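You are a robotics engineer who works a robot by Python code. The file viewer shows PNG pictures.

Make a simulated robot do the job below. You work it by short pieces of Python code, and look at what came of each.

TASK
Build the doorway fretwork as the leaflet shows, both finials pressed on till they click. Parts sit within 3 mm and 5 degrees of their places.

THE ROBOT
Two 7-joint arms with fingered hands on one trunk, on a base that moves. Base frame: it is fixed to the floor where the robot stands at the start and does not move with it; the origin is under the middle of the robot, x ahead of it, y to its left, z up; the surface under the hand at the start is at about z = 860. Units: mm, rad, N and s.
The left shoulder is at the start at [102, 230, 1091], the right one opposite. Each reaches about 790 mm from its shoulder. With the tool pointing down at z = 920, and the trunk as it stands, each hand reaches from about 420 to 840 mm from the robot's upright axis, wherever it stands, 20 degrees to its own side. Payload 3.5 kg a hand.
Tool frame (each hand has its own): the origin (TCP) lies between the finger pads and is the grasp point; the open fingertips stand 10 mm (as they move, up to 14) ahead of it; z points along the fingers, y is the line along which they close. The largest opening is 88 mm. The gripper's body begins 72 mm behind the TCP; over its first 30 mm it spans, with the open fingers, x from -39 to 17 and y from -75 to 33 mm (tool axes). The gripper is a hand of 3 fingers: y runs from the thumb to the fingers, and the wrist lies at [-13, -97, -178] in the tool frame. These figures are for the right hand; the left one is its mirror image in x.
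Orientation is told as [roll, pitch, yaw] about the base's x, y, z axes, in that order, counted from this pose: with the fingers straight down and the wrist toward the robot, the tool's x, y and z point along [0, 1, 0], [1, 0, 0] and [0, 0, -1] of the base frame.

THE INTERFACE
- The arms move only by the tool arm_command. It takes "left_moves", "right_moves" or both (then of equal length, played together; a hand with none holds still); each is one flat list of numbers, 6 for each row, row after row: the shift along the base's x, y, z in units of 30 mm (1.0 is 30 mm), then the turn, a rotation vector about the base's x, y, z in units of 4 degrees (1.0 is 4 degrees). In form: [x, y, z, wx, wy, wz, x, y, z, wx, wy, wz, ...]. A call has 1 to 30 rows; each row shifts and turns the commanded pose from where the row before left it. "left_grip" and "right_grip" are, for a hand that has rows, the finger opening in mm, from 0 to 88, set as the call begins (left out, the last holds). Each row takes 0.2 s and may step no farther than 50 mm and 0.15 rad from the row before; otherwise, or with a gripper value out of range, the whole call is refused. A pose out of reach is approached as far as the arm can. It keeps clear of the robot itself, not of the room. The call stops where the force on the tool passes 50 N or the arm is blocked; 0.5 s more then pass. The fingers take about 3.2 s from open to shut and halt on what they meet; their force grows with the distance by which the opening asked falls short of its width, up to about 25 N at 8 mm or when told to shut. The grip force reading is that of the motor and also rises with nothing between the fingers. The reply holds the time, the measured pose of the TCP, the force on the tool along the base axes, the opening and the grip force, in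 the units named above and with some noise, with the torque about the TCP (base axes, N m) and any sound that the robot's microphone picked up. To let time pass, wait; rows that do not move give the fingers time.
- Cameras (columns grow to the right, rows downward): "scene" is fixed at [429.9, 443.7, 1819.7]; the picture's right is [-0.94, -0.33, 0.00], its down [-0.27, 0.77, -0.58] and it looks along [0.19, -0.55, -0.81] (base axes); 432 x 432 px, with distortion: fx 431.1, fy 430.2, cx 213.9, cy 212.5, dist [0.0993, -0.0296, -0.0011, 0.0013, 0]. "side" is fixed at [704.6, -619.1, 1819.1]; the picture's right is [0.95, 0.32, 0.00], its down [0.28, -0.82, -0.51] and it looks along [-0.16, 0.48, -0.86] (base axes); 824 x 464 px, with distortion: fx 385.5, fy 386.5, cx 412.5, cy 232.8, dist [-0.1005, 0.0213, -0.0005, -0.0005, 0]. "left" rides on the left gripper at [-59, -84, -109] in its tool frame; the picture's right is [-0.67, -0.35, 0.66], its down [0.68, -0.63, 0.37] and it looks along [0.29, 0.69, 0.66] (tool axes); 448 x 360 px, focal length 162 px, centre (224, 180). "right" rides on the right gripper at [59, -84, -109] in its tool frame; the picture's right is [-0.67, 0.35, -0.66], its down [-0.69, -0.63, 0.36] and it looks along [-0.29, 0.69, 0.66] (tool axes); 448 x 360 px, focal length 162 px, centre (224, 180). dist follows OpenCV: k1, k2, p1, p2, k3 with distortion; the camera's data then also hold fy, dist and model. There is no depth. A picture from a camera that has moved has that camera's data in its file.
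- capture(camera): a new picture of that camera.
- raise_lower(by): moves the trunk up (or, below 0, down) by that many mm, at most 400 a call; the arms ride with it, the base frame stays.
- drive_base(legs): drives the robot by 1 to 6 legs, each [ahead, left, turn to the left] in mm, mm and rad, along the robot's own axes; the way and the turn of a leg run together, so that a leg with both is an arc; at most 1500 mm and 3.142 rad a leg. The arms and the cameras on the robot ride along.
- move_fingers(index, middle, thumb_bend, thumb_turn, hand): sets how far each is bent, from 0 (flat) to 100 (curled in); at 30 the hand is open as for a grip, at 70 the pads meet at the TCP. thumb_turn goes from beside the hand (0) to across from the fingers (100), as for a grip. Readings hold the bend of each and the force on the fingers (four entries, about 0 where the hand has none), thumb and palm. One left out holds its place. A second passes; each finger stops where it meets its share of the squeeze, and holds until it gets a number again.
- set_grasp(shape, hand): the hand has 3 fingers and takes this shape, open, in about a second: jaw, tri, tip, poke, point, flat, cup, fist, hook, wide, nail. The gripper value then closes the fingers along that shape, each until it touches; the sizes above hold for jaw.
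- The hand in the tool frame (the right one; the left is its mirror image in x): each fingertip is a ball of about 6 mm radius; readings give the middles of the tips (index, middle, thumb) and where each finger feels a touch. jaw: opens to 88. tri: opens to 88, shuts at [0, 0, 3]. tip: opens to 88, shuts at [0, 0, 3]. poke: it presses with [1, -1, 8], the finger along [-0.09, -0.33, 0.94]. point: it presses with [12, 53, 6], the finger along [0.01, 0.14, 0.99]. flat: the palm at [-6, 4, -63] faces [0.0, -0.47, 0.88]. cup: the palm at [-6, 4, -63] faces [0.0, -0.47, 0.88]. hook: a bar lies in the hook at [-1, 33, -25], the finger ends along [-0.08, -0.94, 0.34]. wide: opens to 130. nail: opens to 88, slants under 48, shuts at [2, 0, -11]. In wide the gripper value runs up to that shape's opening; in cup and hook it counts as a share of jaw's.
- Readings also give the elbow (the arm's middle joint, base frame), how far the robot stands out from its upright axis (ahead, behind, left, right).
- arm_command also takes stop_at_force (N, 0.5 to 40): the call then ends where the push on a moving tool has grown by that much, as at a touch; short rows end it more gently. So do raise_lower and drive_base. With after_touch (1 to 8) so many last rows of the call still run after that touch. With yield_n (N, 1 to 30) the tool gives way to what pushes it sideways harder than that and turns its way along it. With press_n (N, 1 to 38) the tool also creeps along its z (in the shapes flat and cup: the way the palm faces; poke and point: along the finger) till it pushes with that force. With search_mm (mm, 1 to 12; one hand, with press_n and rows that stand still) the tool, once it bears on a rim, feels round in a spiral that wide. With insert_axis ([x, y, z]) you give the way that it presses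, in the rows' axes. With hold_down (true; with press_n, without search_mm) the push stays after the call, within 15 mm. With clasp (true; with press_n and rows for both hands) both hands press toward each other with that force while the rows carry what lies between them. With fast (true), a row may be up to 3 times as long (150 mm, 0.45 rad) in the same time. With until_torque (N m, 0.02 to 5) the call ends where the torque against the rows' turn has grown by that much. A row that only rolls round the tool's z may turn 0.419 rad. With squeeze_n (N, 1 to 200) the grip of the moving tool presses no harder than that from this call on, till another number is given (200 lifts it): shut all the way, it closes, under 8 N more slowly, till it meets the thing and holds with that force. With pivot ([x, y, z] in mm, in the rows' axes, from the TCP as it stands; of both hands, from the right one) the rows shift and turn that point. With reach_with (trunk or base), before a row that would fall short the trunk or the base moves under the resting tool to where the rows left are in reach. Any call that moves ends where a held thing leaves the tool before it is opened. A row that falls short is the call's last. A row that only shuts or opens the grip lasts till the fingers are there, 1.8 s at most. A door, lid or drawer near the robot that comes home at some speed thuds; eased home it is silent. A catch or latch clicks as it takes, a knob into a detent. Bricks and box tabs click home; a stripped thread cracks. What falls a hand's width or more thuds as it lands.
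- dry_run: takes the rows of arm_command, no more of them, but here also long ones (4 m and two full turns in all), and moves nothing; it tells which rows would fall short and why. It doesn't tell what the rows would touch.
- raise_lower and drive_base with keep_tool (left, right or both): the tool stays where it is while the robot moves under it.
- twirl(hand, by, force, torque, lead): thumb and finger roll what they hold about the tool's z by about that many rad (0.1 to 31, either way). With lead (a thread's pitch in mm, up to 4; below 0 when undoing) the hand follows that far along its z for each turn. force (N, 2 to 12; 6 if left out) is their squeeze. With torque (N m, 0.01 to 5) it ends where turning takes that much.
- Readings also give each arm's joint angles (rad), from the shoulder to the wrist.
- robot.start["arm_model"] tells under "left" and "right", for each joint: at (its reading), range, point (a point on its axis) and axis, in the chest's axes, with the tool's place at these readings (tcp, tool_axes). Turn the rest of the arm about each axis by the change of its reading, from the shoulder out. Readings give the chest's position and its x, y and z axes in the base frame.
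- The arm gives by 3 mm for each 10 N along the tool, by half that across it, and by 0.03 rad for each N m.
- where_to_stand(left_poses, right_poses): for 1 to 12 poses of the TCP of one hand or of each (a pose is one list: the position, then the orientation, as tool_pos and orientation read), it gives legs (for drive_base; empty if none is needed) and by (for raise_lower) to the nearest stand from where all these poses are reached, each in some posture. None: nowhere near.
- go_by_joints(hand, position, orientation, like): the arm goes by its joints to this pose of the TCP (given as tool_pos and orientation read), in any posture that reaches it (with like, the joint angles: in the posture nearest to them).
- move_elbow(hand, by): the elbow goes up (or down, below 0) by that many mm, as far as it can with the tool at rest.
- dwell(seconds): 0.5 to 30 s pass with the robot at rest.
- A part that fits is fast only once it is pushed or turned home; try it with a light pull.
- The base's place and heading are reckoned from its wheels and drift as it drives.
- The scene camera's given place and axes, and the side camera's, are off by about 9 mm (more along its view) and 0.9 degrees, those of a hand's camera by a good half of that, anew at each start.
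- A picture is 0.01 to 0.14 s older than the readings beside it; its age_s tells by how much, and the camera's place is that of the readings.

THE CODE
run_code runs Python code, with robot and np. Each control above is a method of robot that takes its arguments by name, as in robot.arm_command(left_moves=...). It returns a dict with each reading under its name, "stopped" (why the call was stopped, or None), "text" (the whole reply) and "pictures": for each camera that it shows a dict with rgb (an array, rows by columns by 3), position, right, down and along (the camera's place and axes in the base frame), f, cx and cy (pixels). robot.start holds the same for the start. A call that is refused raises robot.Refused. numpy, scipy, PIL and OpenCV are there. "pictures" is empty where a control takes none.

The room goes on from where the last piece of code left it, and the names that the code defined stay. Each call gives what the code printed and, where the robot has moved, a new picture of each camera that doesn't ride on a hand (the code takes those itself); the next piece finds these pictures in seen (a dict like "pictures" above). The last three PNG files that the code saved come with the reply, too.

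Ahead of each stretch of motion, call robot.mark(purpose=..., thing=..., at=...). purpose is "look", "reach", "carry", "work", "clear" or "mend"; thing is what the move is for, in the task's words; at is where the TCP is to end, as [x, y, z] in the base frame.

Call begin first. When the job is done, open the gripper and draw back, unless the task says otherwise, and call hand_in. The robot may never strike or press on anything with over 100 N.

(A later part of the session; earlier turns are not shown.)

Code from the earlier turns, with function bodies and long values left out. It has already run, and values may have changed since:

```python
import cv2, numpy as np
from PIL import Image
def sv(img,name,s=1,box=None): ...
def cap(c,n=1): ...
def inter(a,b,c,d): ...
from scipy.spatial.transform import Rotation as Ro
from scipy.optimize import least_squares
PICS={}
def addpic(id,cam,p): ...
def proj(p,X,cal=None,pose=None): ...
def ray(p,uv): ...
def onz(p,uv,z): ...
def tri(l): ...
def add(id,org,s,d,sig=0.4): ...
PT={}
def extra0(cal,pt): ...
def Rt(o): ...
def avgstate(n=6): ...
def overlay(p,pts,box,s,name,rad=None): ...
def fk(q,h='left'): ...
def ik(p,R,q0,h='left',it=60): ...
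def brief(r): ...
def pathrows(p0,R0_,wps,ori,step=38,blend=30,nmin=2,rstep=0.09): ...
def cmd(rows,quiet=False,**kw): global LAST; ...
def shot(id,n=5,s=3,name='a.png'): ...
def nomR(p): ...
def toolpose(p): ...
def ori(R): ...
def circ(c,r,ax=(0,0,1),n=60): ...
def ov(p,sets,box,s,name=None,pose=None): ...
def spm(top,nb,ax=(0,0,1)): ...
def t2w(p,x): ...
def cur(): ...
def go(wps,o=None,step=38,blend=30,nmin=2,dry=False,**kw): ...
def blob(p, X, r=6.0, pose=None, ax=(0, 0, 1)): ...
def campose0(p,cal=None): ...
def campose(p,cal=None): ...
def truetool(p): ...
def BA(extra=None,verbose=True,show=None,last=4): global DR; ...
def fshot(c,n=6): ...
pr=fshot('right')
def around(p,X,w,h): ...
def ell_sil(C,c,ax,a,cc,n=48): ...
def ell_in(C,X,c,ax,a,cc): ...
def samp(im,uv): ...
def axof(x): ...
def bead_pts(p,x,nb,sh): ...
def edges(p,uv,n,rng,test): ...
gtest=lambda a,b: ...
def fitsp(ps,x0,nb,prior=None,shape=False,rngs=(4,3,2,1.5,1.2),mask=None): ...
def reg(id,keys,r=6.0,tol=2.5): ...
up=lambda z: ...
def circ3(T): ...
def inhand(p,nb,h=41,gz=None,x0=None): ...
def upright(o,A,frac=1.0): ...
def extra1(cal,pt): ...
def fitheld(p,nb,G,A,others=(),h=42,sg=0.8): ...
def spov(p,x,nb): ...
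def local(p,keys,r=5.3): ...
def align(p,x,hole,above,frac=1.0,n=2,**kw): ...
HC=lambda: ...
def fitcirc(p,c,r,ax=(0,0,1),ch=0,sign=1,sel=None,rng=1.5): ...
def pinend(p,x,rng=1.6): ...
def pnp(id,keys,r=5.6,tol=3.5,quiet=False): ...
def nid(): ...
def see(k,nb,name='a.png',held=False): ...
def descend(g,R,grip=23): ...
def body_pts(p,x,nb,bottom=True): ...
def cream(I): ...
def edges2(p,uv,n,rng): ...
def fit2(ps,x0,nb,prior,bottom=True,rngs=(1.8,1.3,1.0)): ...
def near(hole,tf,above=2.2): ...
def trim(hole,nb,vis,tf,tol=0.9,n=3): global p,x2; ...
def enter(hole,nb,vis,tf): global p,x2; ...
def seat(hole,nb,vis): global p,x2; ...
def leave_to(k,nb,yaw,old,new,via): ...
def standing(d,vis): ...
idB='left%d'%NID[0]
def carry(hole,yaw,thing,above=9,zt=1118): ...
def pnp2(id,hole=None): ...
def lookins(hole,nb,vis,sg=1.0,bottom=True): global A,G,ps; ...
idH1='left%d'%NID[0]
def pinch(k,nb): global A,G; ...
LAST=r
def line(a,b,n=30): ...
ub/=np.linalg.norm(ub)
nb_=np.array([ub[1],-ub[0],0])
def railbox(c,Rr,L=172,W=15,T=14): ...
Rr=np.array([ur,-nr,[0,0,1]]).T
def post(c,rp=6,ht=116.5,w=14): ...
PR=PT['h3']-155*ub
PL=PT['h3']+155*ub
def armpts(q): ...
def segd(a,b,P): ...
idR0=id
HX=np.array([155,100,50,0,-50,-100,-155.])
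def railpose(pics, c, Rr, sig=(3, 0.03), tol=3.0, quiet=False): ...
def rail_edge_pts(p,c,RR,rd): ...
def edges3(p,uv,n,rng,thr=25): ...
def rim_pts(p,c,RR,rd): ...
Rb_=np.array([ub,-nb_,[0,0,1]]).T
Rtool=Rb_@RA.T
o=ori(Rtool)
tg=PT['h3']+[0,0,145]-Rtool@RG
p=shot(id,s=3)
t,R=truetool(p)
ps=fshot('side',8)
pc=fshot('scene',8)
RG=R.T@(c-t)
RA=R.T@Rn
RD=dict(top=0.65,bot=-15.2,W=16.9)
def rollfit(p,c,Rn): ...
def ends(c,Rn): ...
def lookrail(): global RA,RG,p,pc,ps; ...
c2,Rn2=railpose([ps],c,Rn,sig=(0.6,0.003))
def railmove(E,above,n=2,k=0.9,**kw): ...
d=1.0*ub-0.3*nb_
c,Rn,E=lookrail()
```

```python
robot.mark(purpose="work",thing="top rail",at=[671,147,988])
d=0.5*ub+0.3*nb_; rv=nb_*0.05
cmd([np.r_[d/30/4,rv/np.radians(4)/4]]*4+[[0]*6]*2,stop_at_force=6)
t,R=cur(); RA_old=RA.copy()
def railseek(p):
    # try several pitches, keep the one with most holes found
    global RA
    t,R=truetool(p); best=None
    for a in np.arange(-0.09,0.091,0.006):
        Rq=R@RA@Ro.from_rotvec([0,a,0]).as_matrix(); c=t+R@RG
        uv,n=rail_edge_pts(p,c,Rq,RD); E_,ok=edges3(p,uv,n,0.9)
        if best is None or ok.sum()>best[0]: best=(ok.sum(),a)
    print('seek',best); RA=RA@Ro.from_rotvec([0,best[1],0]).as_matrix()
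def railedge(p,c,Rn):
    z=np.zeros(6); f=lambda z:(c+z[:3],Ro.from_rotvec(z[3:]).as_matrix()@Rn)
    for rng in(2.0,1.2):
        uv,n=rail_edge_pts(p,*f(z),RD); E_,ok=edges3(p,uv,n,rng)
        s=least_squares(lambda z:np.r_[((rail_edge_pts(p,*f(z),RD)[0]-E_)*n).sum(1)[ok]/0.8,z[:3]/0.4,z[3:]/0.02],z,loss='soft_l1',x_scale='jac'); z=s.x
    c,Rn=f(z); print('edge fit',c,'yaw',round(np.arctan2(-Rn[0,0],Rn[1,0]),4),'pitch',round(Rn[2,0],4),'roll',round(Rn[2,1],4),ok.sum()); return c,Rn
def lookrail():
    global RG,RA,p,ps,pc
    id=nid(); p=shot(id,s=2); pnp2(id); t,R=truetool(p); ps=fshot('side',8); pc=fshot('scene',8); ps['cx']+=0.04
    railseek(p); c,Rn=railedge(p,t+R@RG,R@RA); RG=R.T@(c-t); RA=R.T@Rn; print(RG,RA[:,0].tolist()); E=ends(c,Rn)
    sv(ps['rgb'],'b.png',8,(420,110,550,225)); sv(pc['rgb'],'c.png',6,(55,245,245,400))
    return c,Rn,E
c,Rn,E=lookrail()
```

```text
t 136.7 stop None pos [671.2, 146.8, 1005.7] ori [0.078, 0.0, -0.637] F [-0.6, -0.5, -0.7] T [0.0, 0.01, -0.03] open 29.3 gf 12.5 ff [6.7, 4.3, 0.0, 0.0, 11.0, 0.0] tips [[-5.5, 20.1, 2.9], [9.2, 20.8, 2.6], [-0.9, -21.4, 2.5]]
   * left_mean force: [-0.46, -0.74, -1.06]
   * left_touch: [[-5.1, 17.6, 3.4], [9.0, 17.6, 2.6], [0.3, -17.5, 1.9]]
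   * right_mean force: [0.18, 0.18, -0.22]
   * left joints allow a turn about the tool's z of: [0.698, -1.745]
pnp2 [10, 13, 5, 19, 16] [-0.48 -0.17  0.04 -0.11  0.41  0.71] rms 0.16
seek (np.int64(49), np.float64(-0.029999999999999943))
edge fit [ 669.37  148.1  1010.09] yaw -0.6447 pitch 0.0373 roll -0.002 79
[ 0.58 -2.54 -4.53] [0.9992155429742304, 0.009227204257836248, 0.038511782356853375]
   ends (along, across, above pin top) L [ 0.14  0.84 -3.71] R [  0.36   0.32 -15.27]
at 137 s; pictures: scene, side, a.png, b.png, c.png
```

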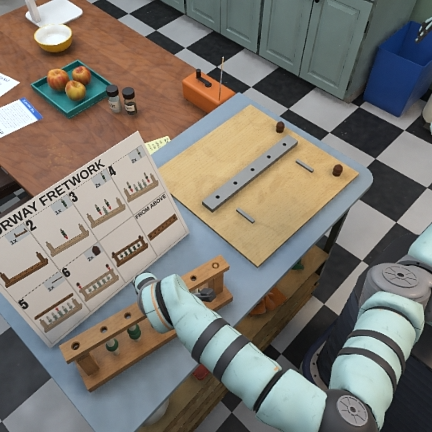

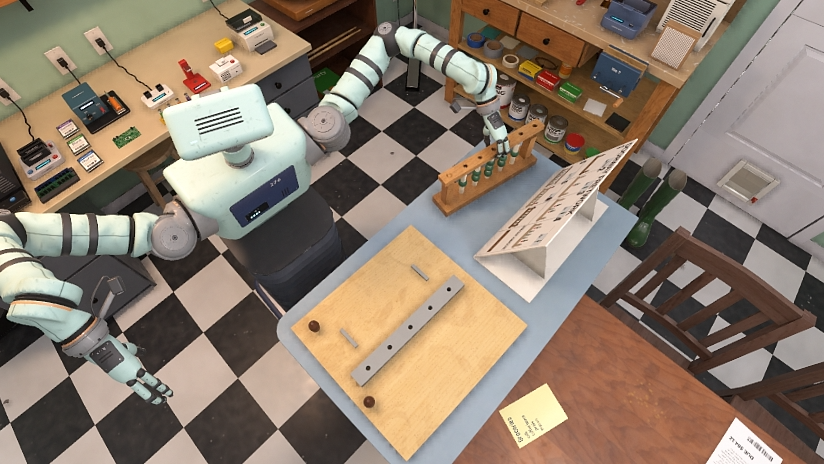

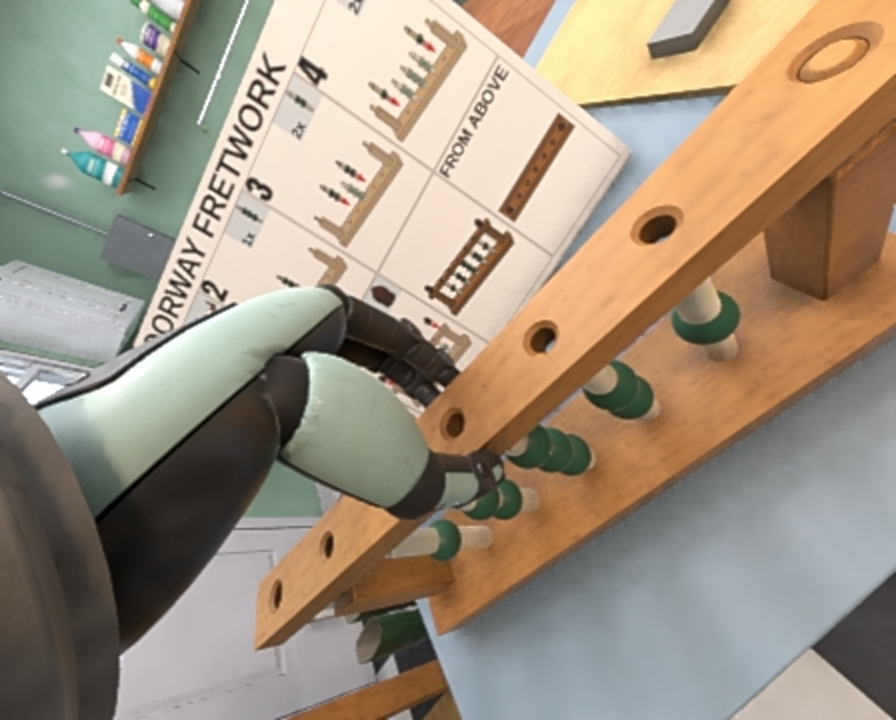

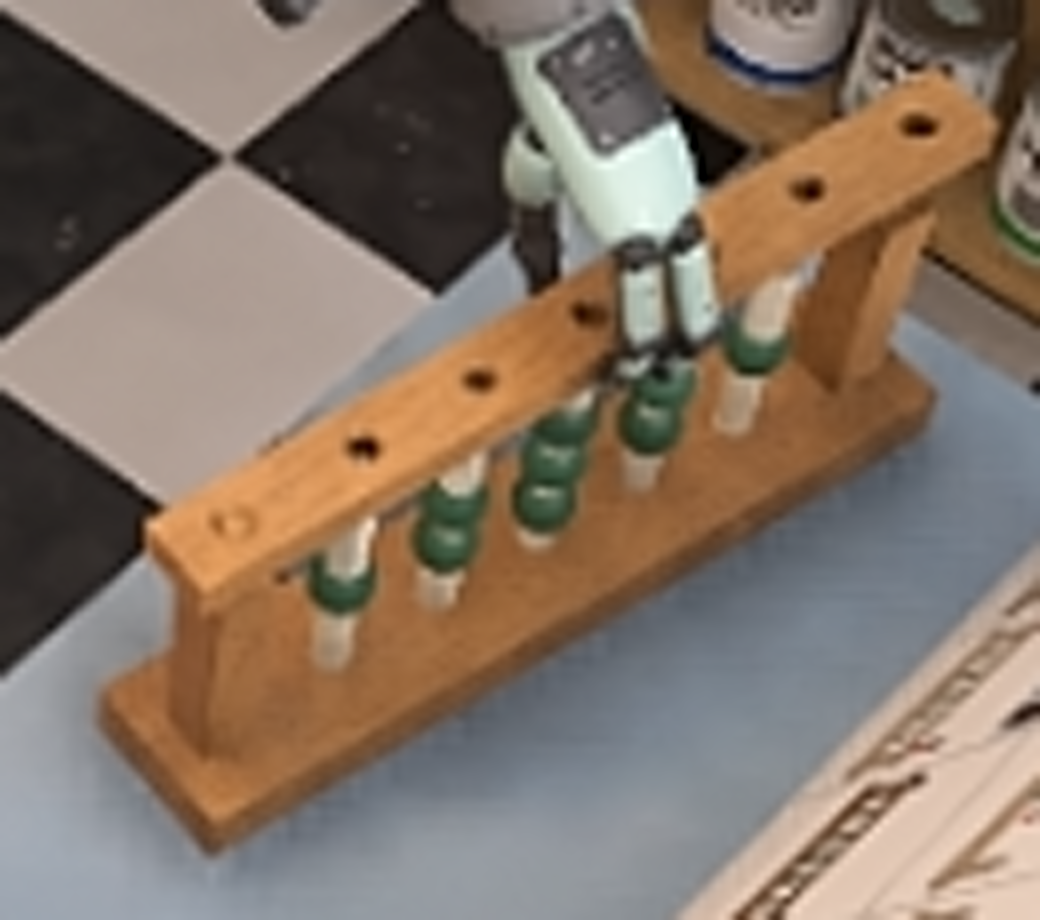

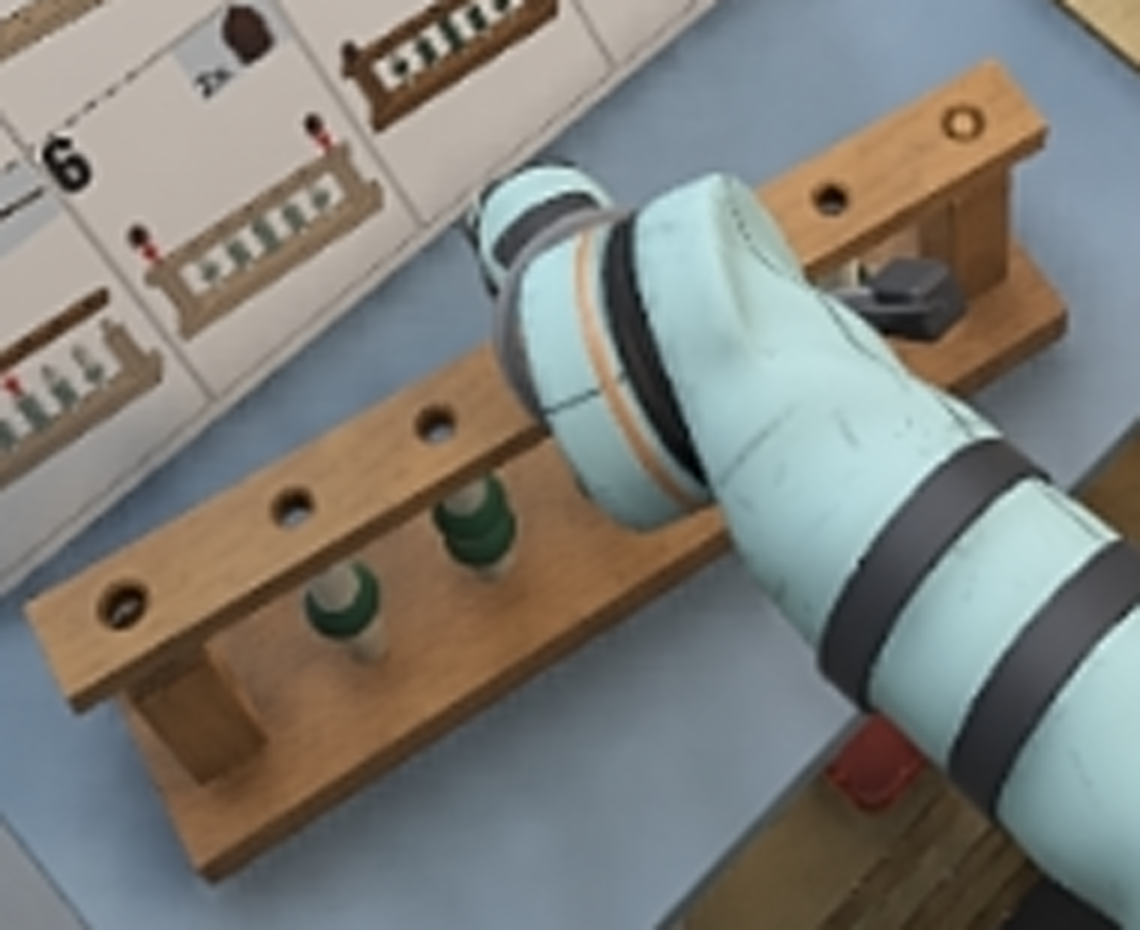

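```python
d=-0.3*ub+[0,0,-3]; rv=-nb_*0.033
cmd([np.r_[d/30/3,rv/np.radians(4)/3]]*3+[[0,0,-2/30,0,0,0]]*9,stop_at_force=6)
c,Rn,E=lookrail()
```

```text
t 139.9 stop stopped in row 12 (left hand): the force on the tool changed by as much as was asked; the commanded pose now lies on the row's line, as far along as the tool got pos [671.2, 146.2, 987.7] ori [0.041, 0.002, -0.635] F [1.3, -1.8, 1.4] T [-0.01, 0.0, -0.01] open 27.6 gf 11.8 ff [7.4, 5.3, 0.0, 0.0, 10.7, 0.0] tips [[-5.5, 20.1, 2.9], [8.2, 20.8, 3.3], [-0.3, -20.1, 2.2]]
   * left_touch: [[-5.0, 17.6, 3.5], [7.9, 17.1, 3.6], [0.0, -16.7, 2.7]]
   * left joints allow a turn about the tool's z of: [0.698, -1.92]
   * stopped in row 12 (left hand): the force on the tool changed by as much as was asked; the commanded pose now lies on the row's line, as far along as the tool got
pnp2 [0, 7, 0, 6, 0] [-0.35 -0.46 -0.21 -0.71  0.69 -0.31] rms 0.13
seek (np.int64(74), np.float64(0.006000000000000089))
edge fit [669.05 149.14 992.33] yaw -0.6443 pitch -0.0053 roll -0.0085 73
[ 0.58 -2.65 -4.56] [0.9988439111669082, 0.009171110360214388, 0.04718825976403264]
   ends (along, across, above pin top) L [  0.23  -0.   -28.09] R [  0.24  -0.39 -26.44]
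at 140 s; pictures: scene, side, a.png, b.png, c.png
```

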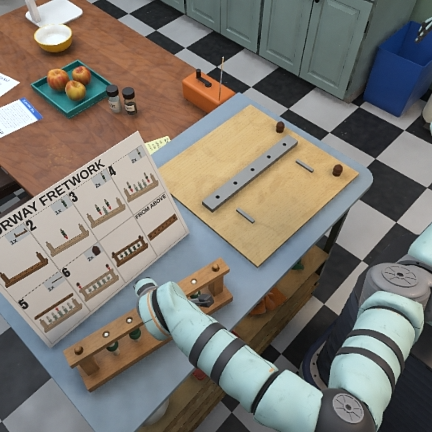

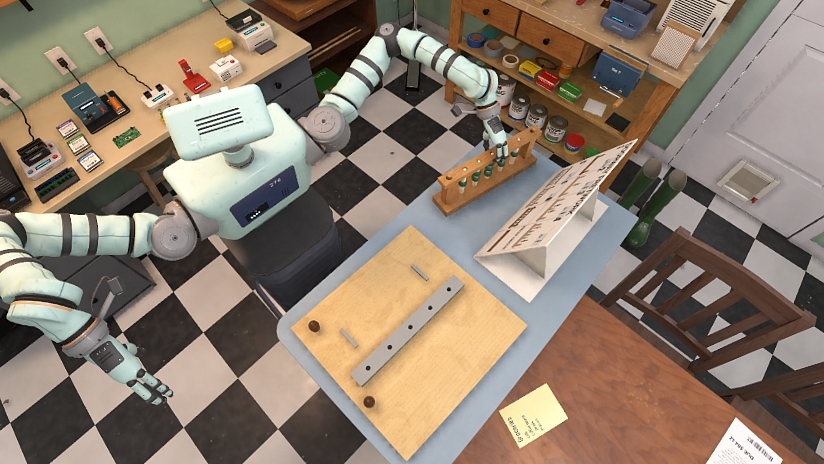

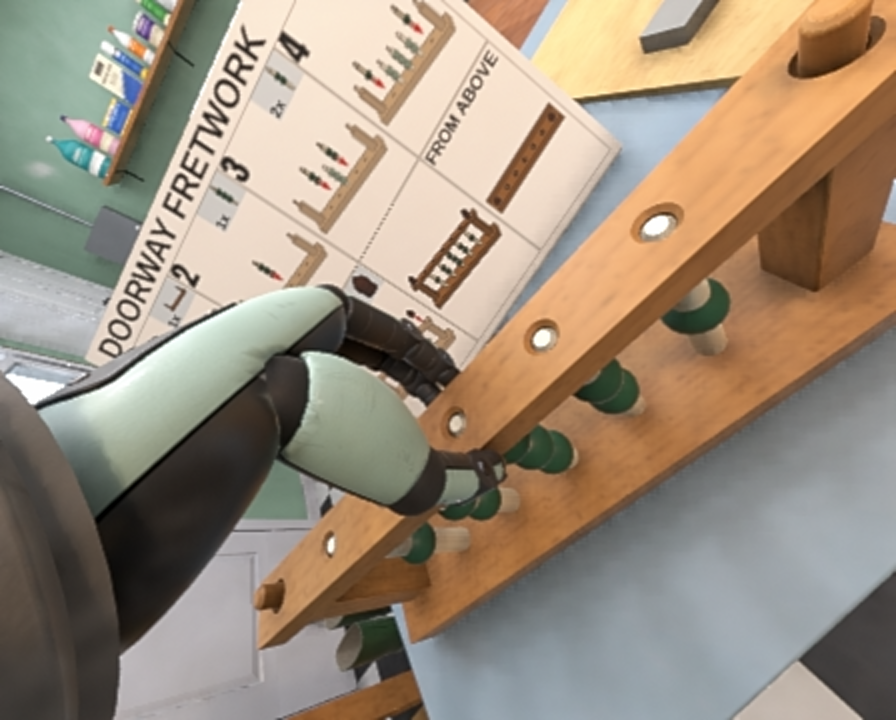

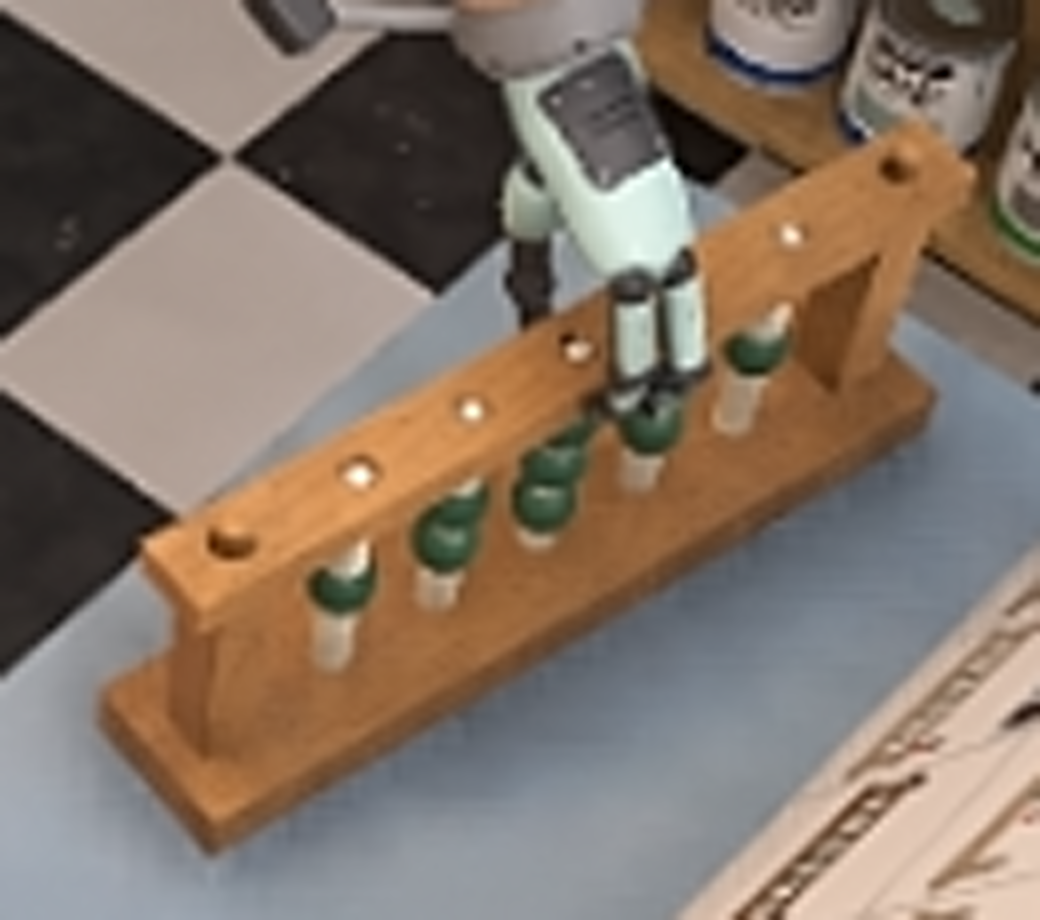

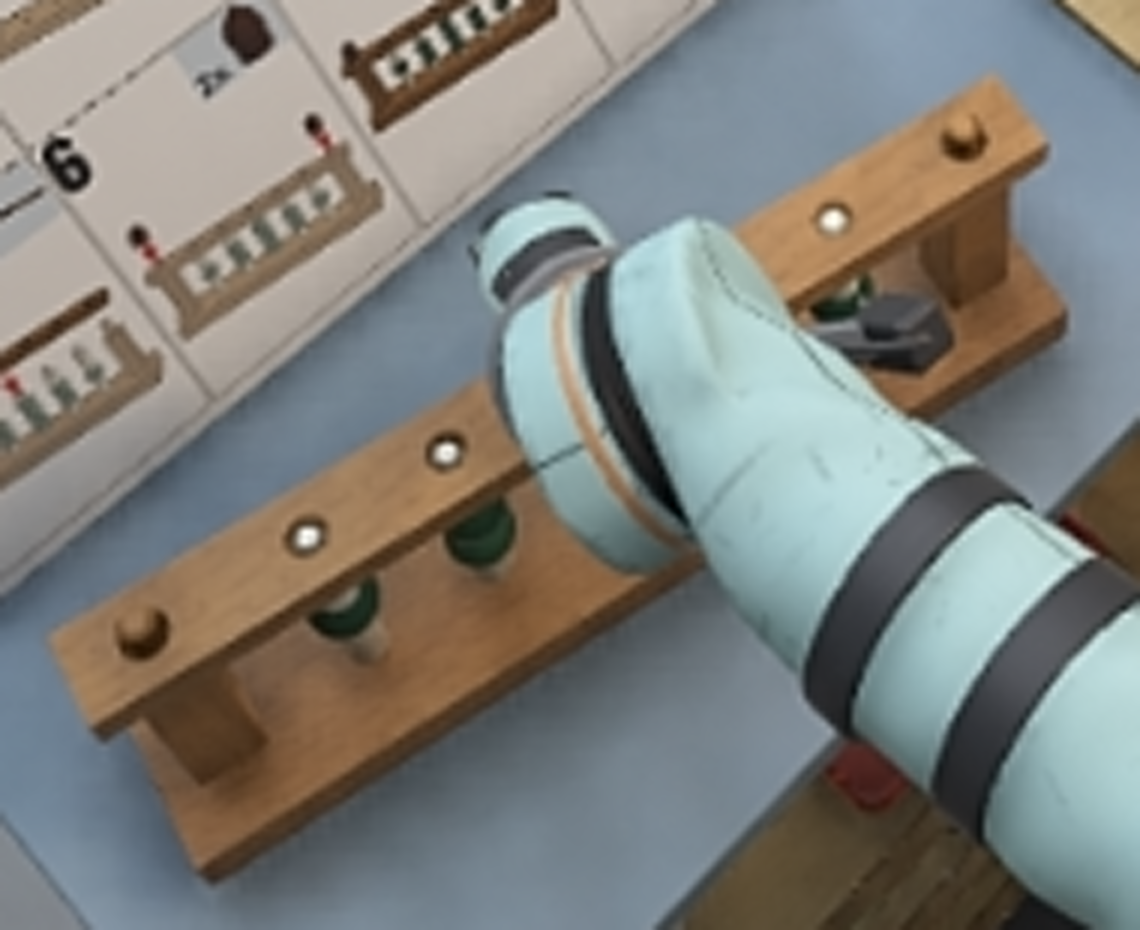

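```python
fA=tri([(PICS['scene0'],(160+1067/6,100+421/6)),(PICS['side0'],(290+121/5,250+380/5)),(PICS['right0'],(30+598/5,95+901/5)),(PICS['left1'],(390+338/12,175+320/12))])
fB=tri([(PICS['scene0'],(160+720/6,100+162/6)),(PICS['side0'],(290+396/5,250+759/5)),(PICS[idB],(195+712/8,165+116/8))])
print(fA,fB)
ims=[]
for q,X in[(PICS[idB],fB),(PICS['left28'],fB),(PICS['left46'],fB),(PICS['left47'],fB),(PICS['scene0'],fA),(pr,fA)]:
    w=18 if q['cam']!='scene' else 9
    ims.append(ov(q,[X],around(q,X,w,w),216//w))
im=np.vstack([np.hstack(ims[:3]),np.hstack(ims[3:])]); Image.fromarray((255*(im/255.)**0.6).astype(np.uint8)).save('a.png')
sv(PICS[idH1]['rgb'],'b.png',8,(200,30,330,170))
```

```text
[ 372.68 -441.07  885.41] [ 569.29 -559.57  884.3 ]
at 140 s; pictures: a.png, b.png
```

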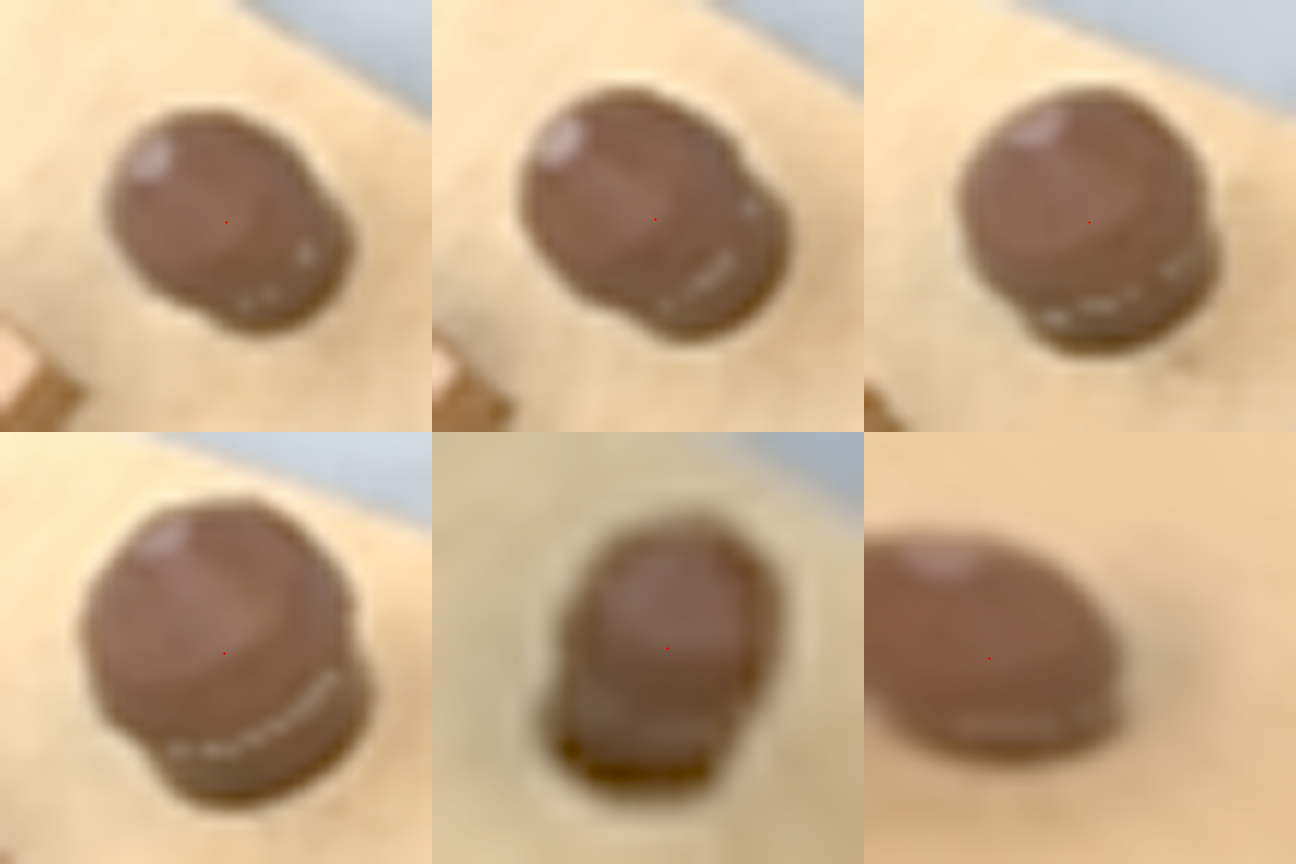

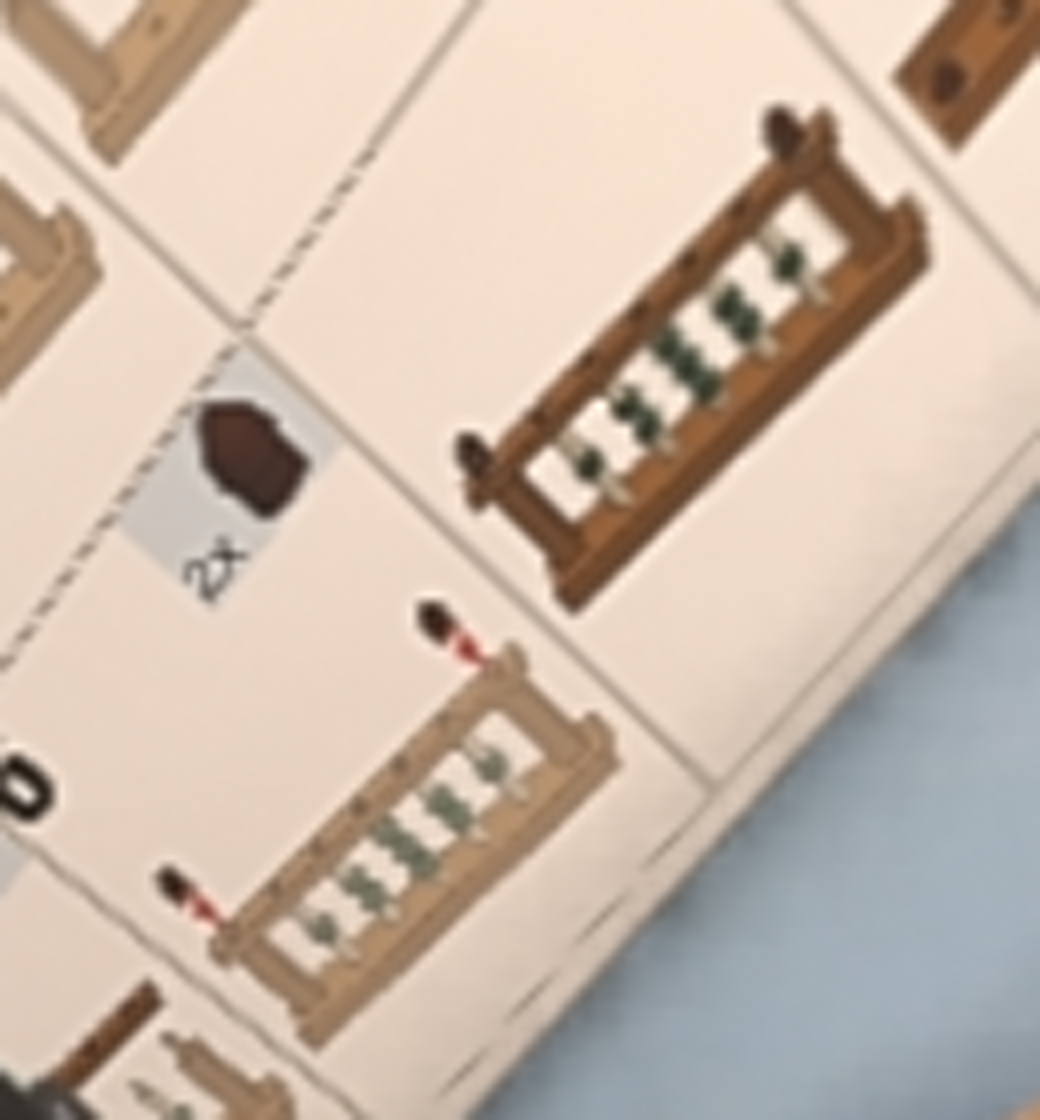

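```python
ZM=PT['t3'][2]-15.2
def contour(p,X,n=60,rmax=22):
    uv=proj(p,np.array(X)); th=np.linspace(0,2*np.pi,n,endpoint=False); d=np.c_[np.cos(th),np.sin(th)]
    s=np.arange(1,rmax,0.05); I=samp(p['rgb'][...,1],uv+d[:,None]*s[None,:,None]); out=[]
    for i in range(n):
        k=np.argmax(I[i]>105)
        if k<5 or k>len(s)-30: continue
        g=np.gradient(I[i]); k=max(k-20,0)+g[max(k-20,0):k+20].argmax(); out.append(uv+d[i]*s[k])
    return np.array(out)
def rays(p,UV): return campose(p)[0],np.array([ray(p,u)[1] for u in UV])
HH=np.arange(0,42,0.5)
def sil_res(C,D,base,hs,rs,ax=np.array([0,0,1.])):
    h=np.unique(np.r_[hs,HH[HH<hs[-1]]]); r=np.interp(h,hs,rs); P_=base+np.outer(h,ax)
    tt_=((P_-C)@ax)[None,:]/(D@ax)[:,None]; V=C+D[:,None]*tt_[...,None]-P_[None]
    dist=np.linalg.norm(V,axis=2); k=(dist-r).argmin(1); ii=np.arange(len(k)); v=V[ii,k]/dist[ii,k][:,None]
    return (dist-r)[ii,k]/np.sqrt(1+((v*D).sum(1)/(D@ax))**2)
DB=[rays(PICS[i],contour(PICS[i],fB)) for i in(idB,'left28','left46','left47')]+[rays(PICS['side0'],contour(PICS['side0'],fB,20,9))]
DA=[rays(PICS['left1'],contour(PICS['left1'],fA,40))]+[rays(PICS[i],contour(PICS[i],fA,20,12)) for i in('scene0','side0','right0')]
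def prof(y): return np.array([0,y[0],y[0]+0.3,y[1],y[2],y[3],y[4]]),np.array([y[5],y[5],y[6],y[6],y[7],y[8],y[9]])
y0=np.array([6,12,18,25,36,13,11,13.5,12,3.])
def res(x):
    hs,rs=prof(x[4:])
    return np.r_[np.concatenate([sil_res(C,D,np.r_[x[:2],ZM],hs,rs) for C,D in DB]+[sil_res(C,D,np.r_[x[2:4],ZM],hs,rs) for C,D in DA]),(x[4:]-y0)*0.1]
s=least_squares(res,np.r_[fB[:2],fA[:2],y0],loss='soft_l1',f_scale=0.4,diff_step=1e-4); print(s.x,np.sqrt(np.mean(s.fun**2)))
FH,FR=prof(s.x[4:]); FB=np.r_[s.x[:2],ZM]; FA=np.r_[s.x[2:4],ZM]; print(FH,FR,FA,FB)
def finov(b,ax=np.array([0,0,1.])): return [circ(b+ax*h,r,ax,36) for h,r in zip(FH,FR)]
ims=[ov(PICS[i],finov(FB),around(PICS[i],fB,18,18),18) for i in('left28','left47')]
im=np.hstack(ims); Image.fromarray((255*(im/255.)**0.6).astype(np.uint8)).save('a.png')
q=PICS['left47']; x0,y0_,x1_,y1_=around(q,fB,18,18); im=np.hstack([PICS[i]['rgb'][b[1]:b[3],b[0]:b[2]] for i in('left28','left47') for b in[around(PICS[i],fB,18,18)]]); sv(np.clip((im-20)*2.6,0,255),'b.png',18)
```

```text
[ 569.64 -559.77  372.76 -441.31    6.47    8.15   16.17   25.05   36.04   11.31   11.51   12.88   11.4     2.5 ] 0.6721729148940322
[ 0.    6.47  6.77  8.15 16.17 25.05 36.04] [11.31 11.31 11.51 11.51 12.88 11.4   2.5 ] [ 372.76 -441.31  870.27] [ 569.64 -559.77  870.27]
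at 140 s; pictures: a.png, b.png
```

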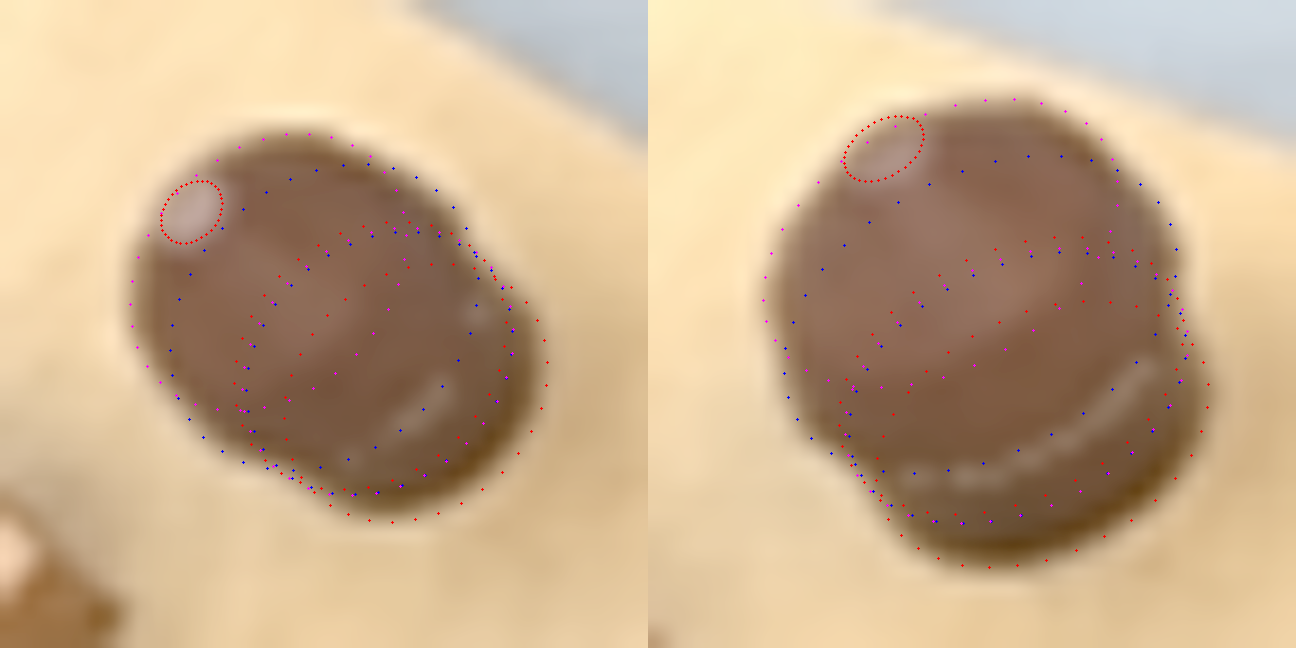

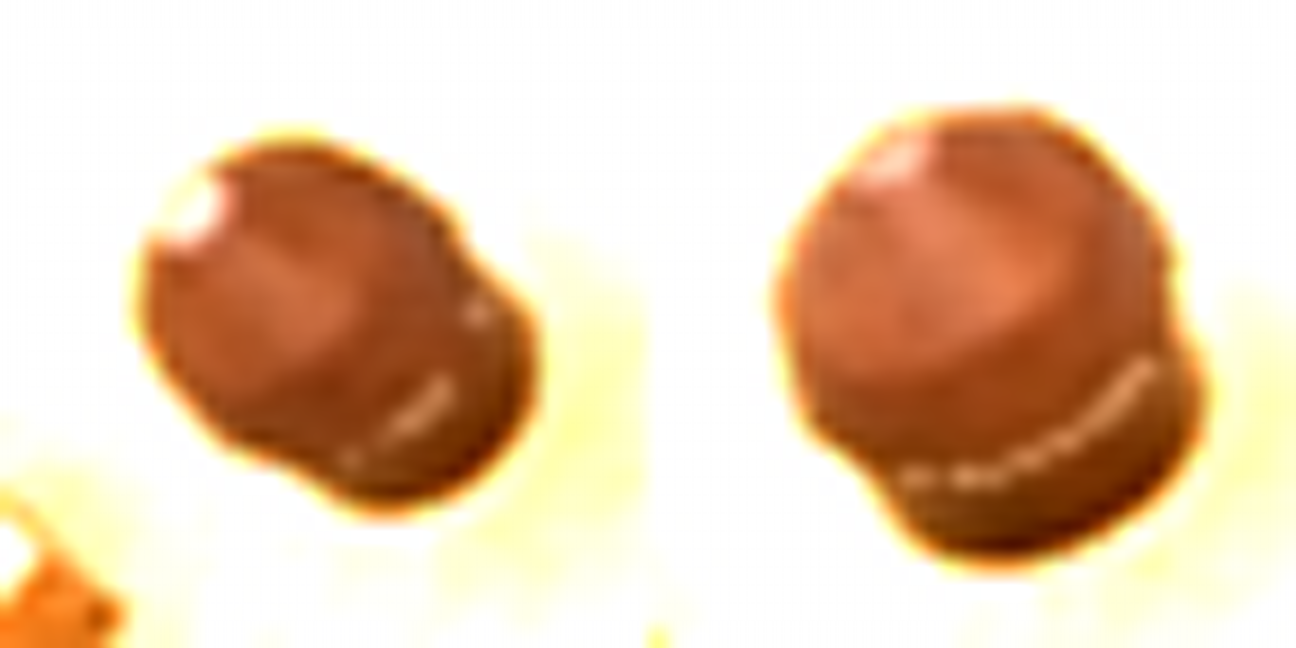

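```python
FH=np.array([0,13,13.2,17.5,25.5,36.0]); FR=np.array([11.1,11.1,9.5,12.5,11.2,2.5])
HF=22.0; FS=np.array([-0.8,-2.3,1.3])
t,R=cur()
robot.mark(purpose="clear",thing="top rail",at=[float(t[0]),float(t[1]),1040])
cmd([[0]*6]*2,left_grip=44,quiet=True)
oF=[0,0,-0.85]; tg=FB+[0,0,HF]-Rt(oF)@FS
robot.mark(purpose="reach",thing="finial",at=[float(v) for v in tg])
go([[t[0],t[1],1050],[615,-200,1045],tg+[0,0,95],tg+[0,0,36]],oF,step=44,blend=36,left_grip=42)
print(LAST['left_elbow'],LAST['left_joint angles'])
id=nid(); p=shot(id,s=2)
pc=fshot('scene',8); ps=fshot('side',8); pcR=pc; psR=ps
sv(pc['rgb'],'b.png',6,(55,245,245,400))
ov(p,finov(FB),(205,175,290,250),12,'c.png')
```

```text
t 147.6 stop None pos [572.5, -563.1, 929.1] ori [0.003, 0.0, -0.844] F [0.4, 0.4, 0.3] T [0.0, 0.01, 0.0] open 41.6 gf 0.0 ff [0.1, 0.0, 0.0, 0.0, 0.0, 0.0] tips [[-5.0, 26.3, 2.8], [8.8, 26.4, 3.0], [-0.1, -27.1, 3.3]]
   * left joints allow a turn about the tool's z of: [0.698, -0.349]
   cam-derived [ 572.97 -563.21  929.71] [0.0054, -0.0023, -0.8414] aim [ 571.76 -560.97  929.57]
[453.8, -198.7, 1091.0] [1.887, 0.175, -1.201, 0.782, 1.504, -1.321, 1.066]
at 148 s; pictures: scene, side, a.png, b.png, c.png
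```

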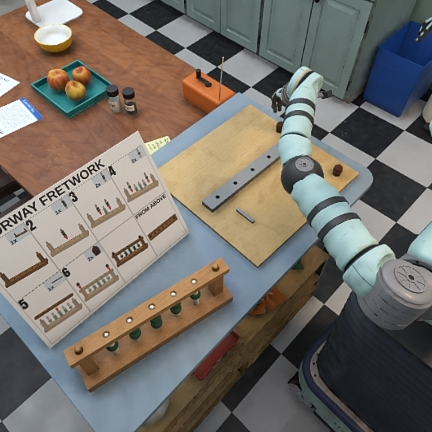

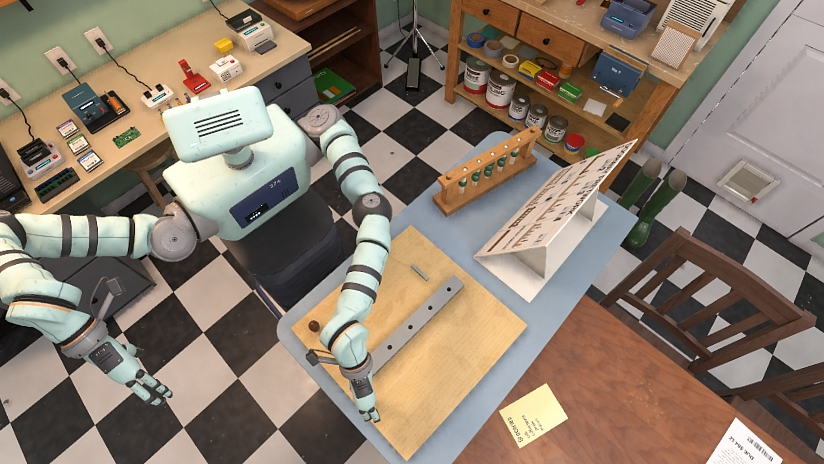

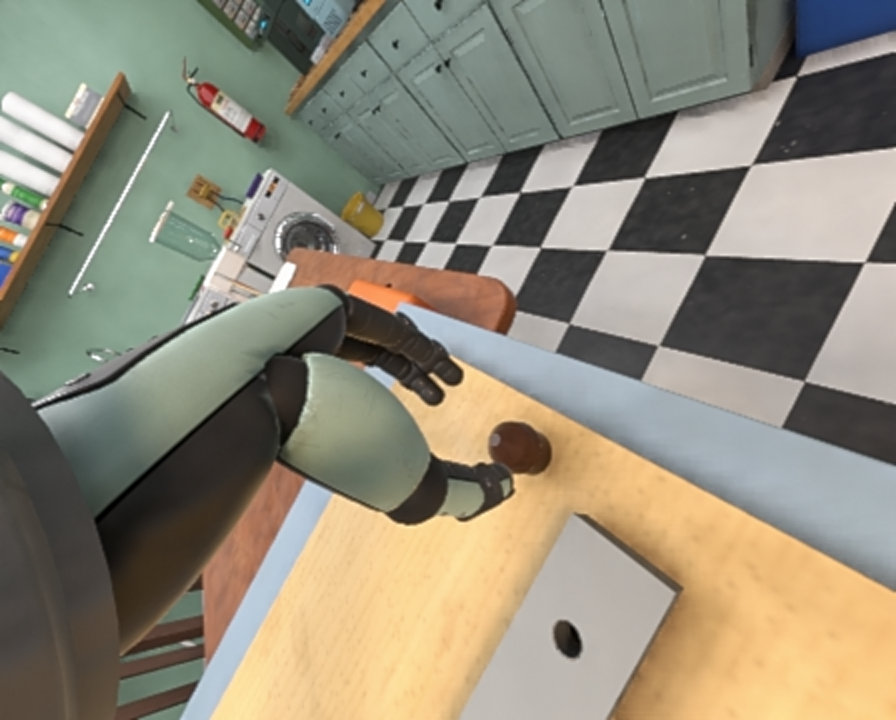

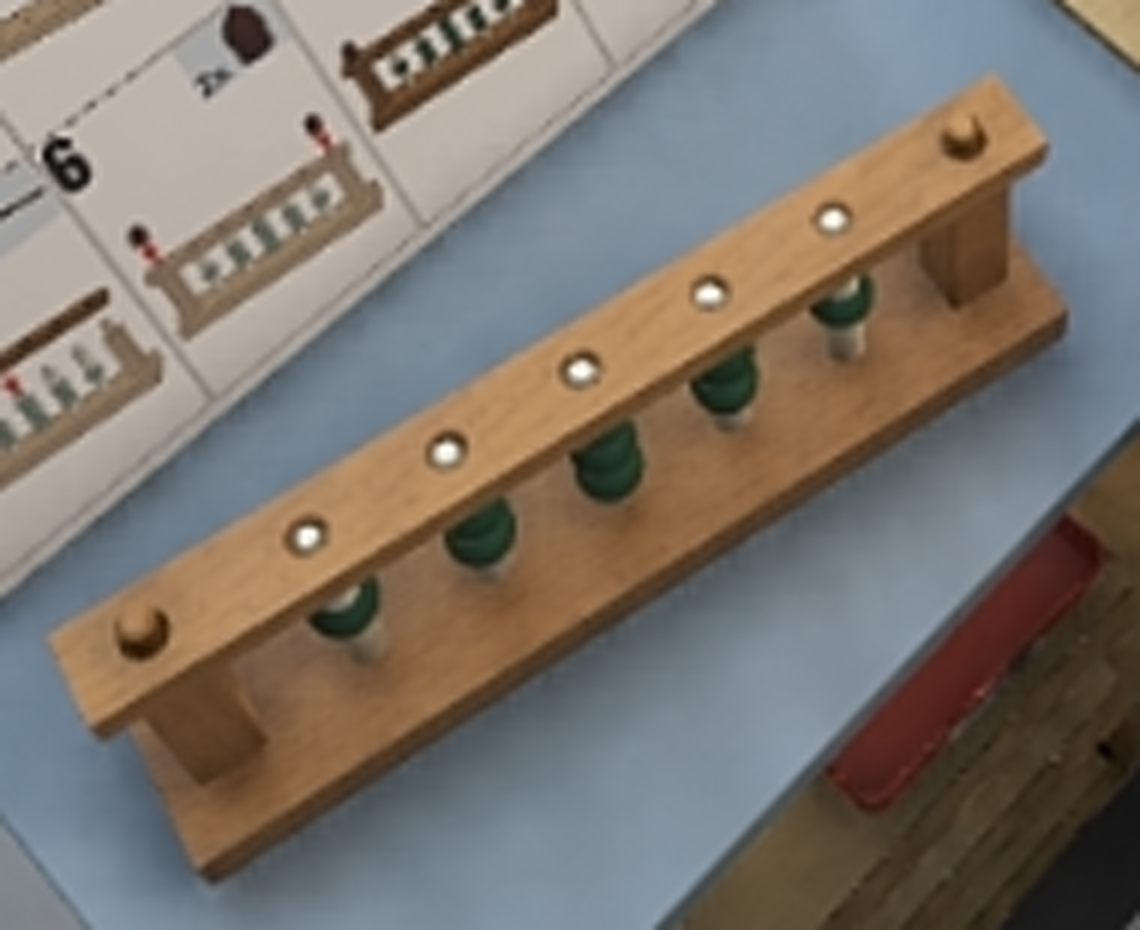

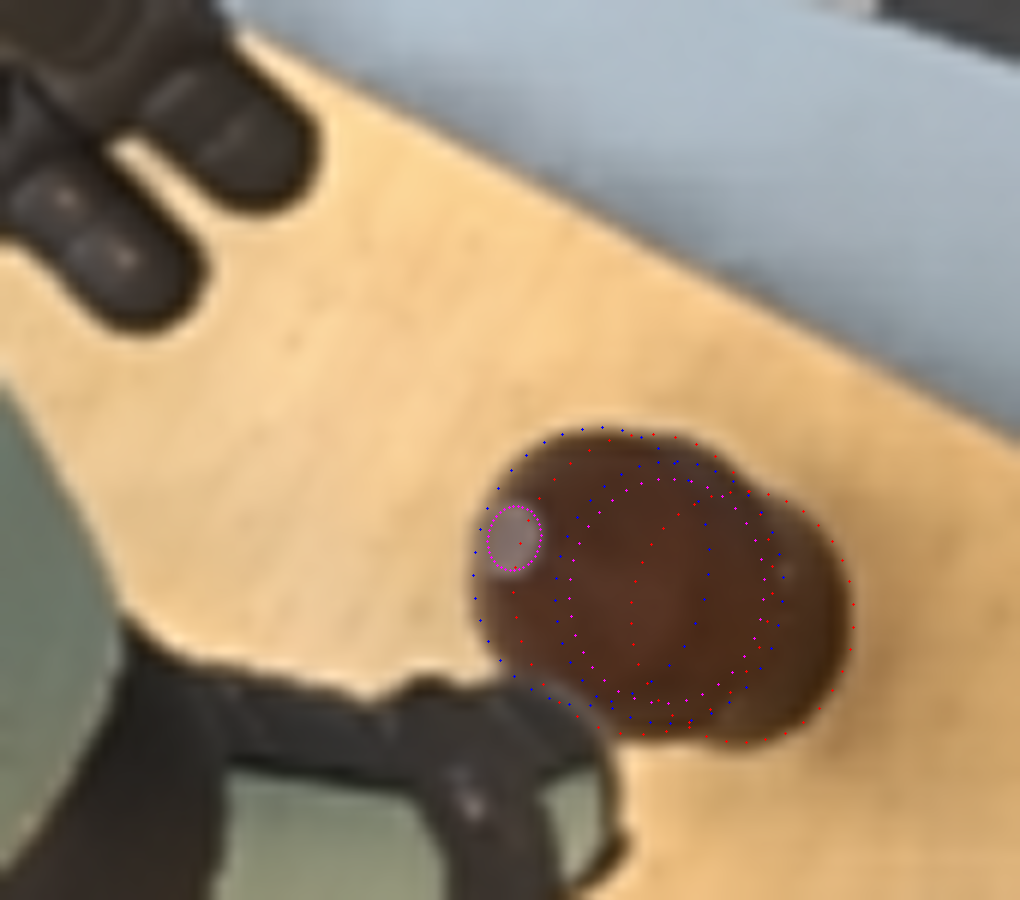

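```python
def fin_edges(p,x,rng):
    a=axof(x); b=x[:3]; C,R=campose(p)
    X=np.vstack([circ(b+a*h,np.interp(h,FH,FR),a,48) for h in(0,4,8,13,17.5,21.5,25.5,31,36)])
    D=X-C; D/=np.linalg.norm(D,axis=1)[:,None]; X=X[sil_res(C,D,b,FH,FR,a)>-0.06]
    uv=proj(p,X); c=proj(p,b+a*16); n=uv-c; n/=np.linalg.norm(n,axis=1)[:,None]
    s=np.arange(-rng-2,rng+2.01,0.1); Q=uv[:,None]+n[:,None]*s[None,:,None]
    I=np.stack([samp(p['rgb'][...,k],Q) for k in range(3)],-1); g=np.gradient(I[...,1],axis=1); g[:,np.abs(s)>rng]=-1e3
    k=g.argmax(1); ii=np.arange(len(k)); A_,B_=I[ii,k-16],I[ii,k+16]
    ok=(A_[:,0]>1.25*A_[:,1])&(A_[:,1]<75)&(B_[:,1]-A_[:,1]>35)&(np.abs(s[k])<rng-0.15)
    return Q[ii,k][ok]
def fin_cap(p,x):
    uv=proj(p,x[:3]+36*axof(x)); H,W=p['rgb'].shape[:2]; yy,xx=np.mgrid[0:H,0:W]+0.5; return uv
def fitfin(ps,x0,prior,rngs=(3,2,1.2)):
    x=np.array(x0,float)
    for rng in rngs:
        Es=[fin_edges(p,x,rng if p['cam']=='left' else min(rng,1.5)) for p in ps]; D=[(p,*rays(p,E)) for p,E in zip(ps,Es) if len(E)]
        def res(x):
            r=np.concatenate([sil_res(C,d,x[:3],FH,FR,axof(x))/(0.3 if p['cam']=='left' else 1.6) for p,C,d in D]); r=r/(1+r*r)**0.25*0.5
            return np.r_[r,prior(x)]
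        s=least_squares(lambda z:res(x+z),np.zeros(5),x_scale=[1,1,1,.03,.03],diff_step=None); x=x+s.x
    print('finial',x[:3],'tilt',np.degrees(x[3:5]),[len(E) for E in Es],'rms',round(np.sqrt(np.mean(s.fun**2))*0.6,2))
    return x
def seefin(F,name='a.png',held=False):
    id=nid(); p=shot(id,name=None)
    x=fitfin([p],np.r_[F,0,0],lambda x:np.r_[(x[2]-ZM)/0.8,x[3:5]/(0.04 if held else 0.004)])
    t,R=truetool(p); g=R.T@(x[:3]+HF*axof(x)-t); print('bulb in tool',g)
    ov(p,finov(x[:3],axof(x)),(200,170,285,245),11,name)
    return p,x,g,R
p,xf,g,R=seefin(FB)
d=R@(g-FS)
cmd([[d[0]*a/30,d[1]*a/30,d[2]*b/30,0,0,0] for a,b in zip([0.5,0.5,0,0],[0.2,0.33,0.3,0.17])],left_grip=33)
p,xf,g,R=seefin(FB)
```

```text
finial [ 569.43 -559.54  870.79] tilt [-0.   -0.01] [51] rms 0.23
bulb in tool [-0.4  -5.18 36.91]
t 149.0 stop None pos [572.1, -559.5, 893.8] ori [0.003, -0.001, -0.844] F [0.4, 1.1, -0.9] T [0.0, -0.01, 0.02] open 34.0 gf 0.0 ff [0.0, 0.0, 0.0, 0.0, 0.0, 0.0] tips [[-4.9, 21.7, 3.3], [9.2, 23.5, 2.8], [0.1, -23.4, 2.2]]
   * left joints allow a turn about the tool's z of: [0.698, -0.524]
finial [ 570.03 -556.6   871.01] tilt [0.01 0.01] [53] rms 0.17
bulb in tool [-1.15 -2.18  1.28]
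at 149 s; pictures: scene, side, a.png
```

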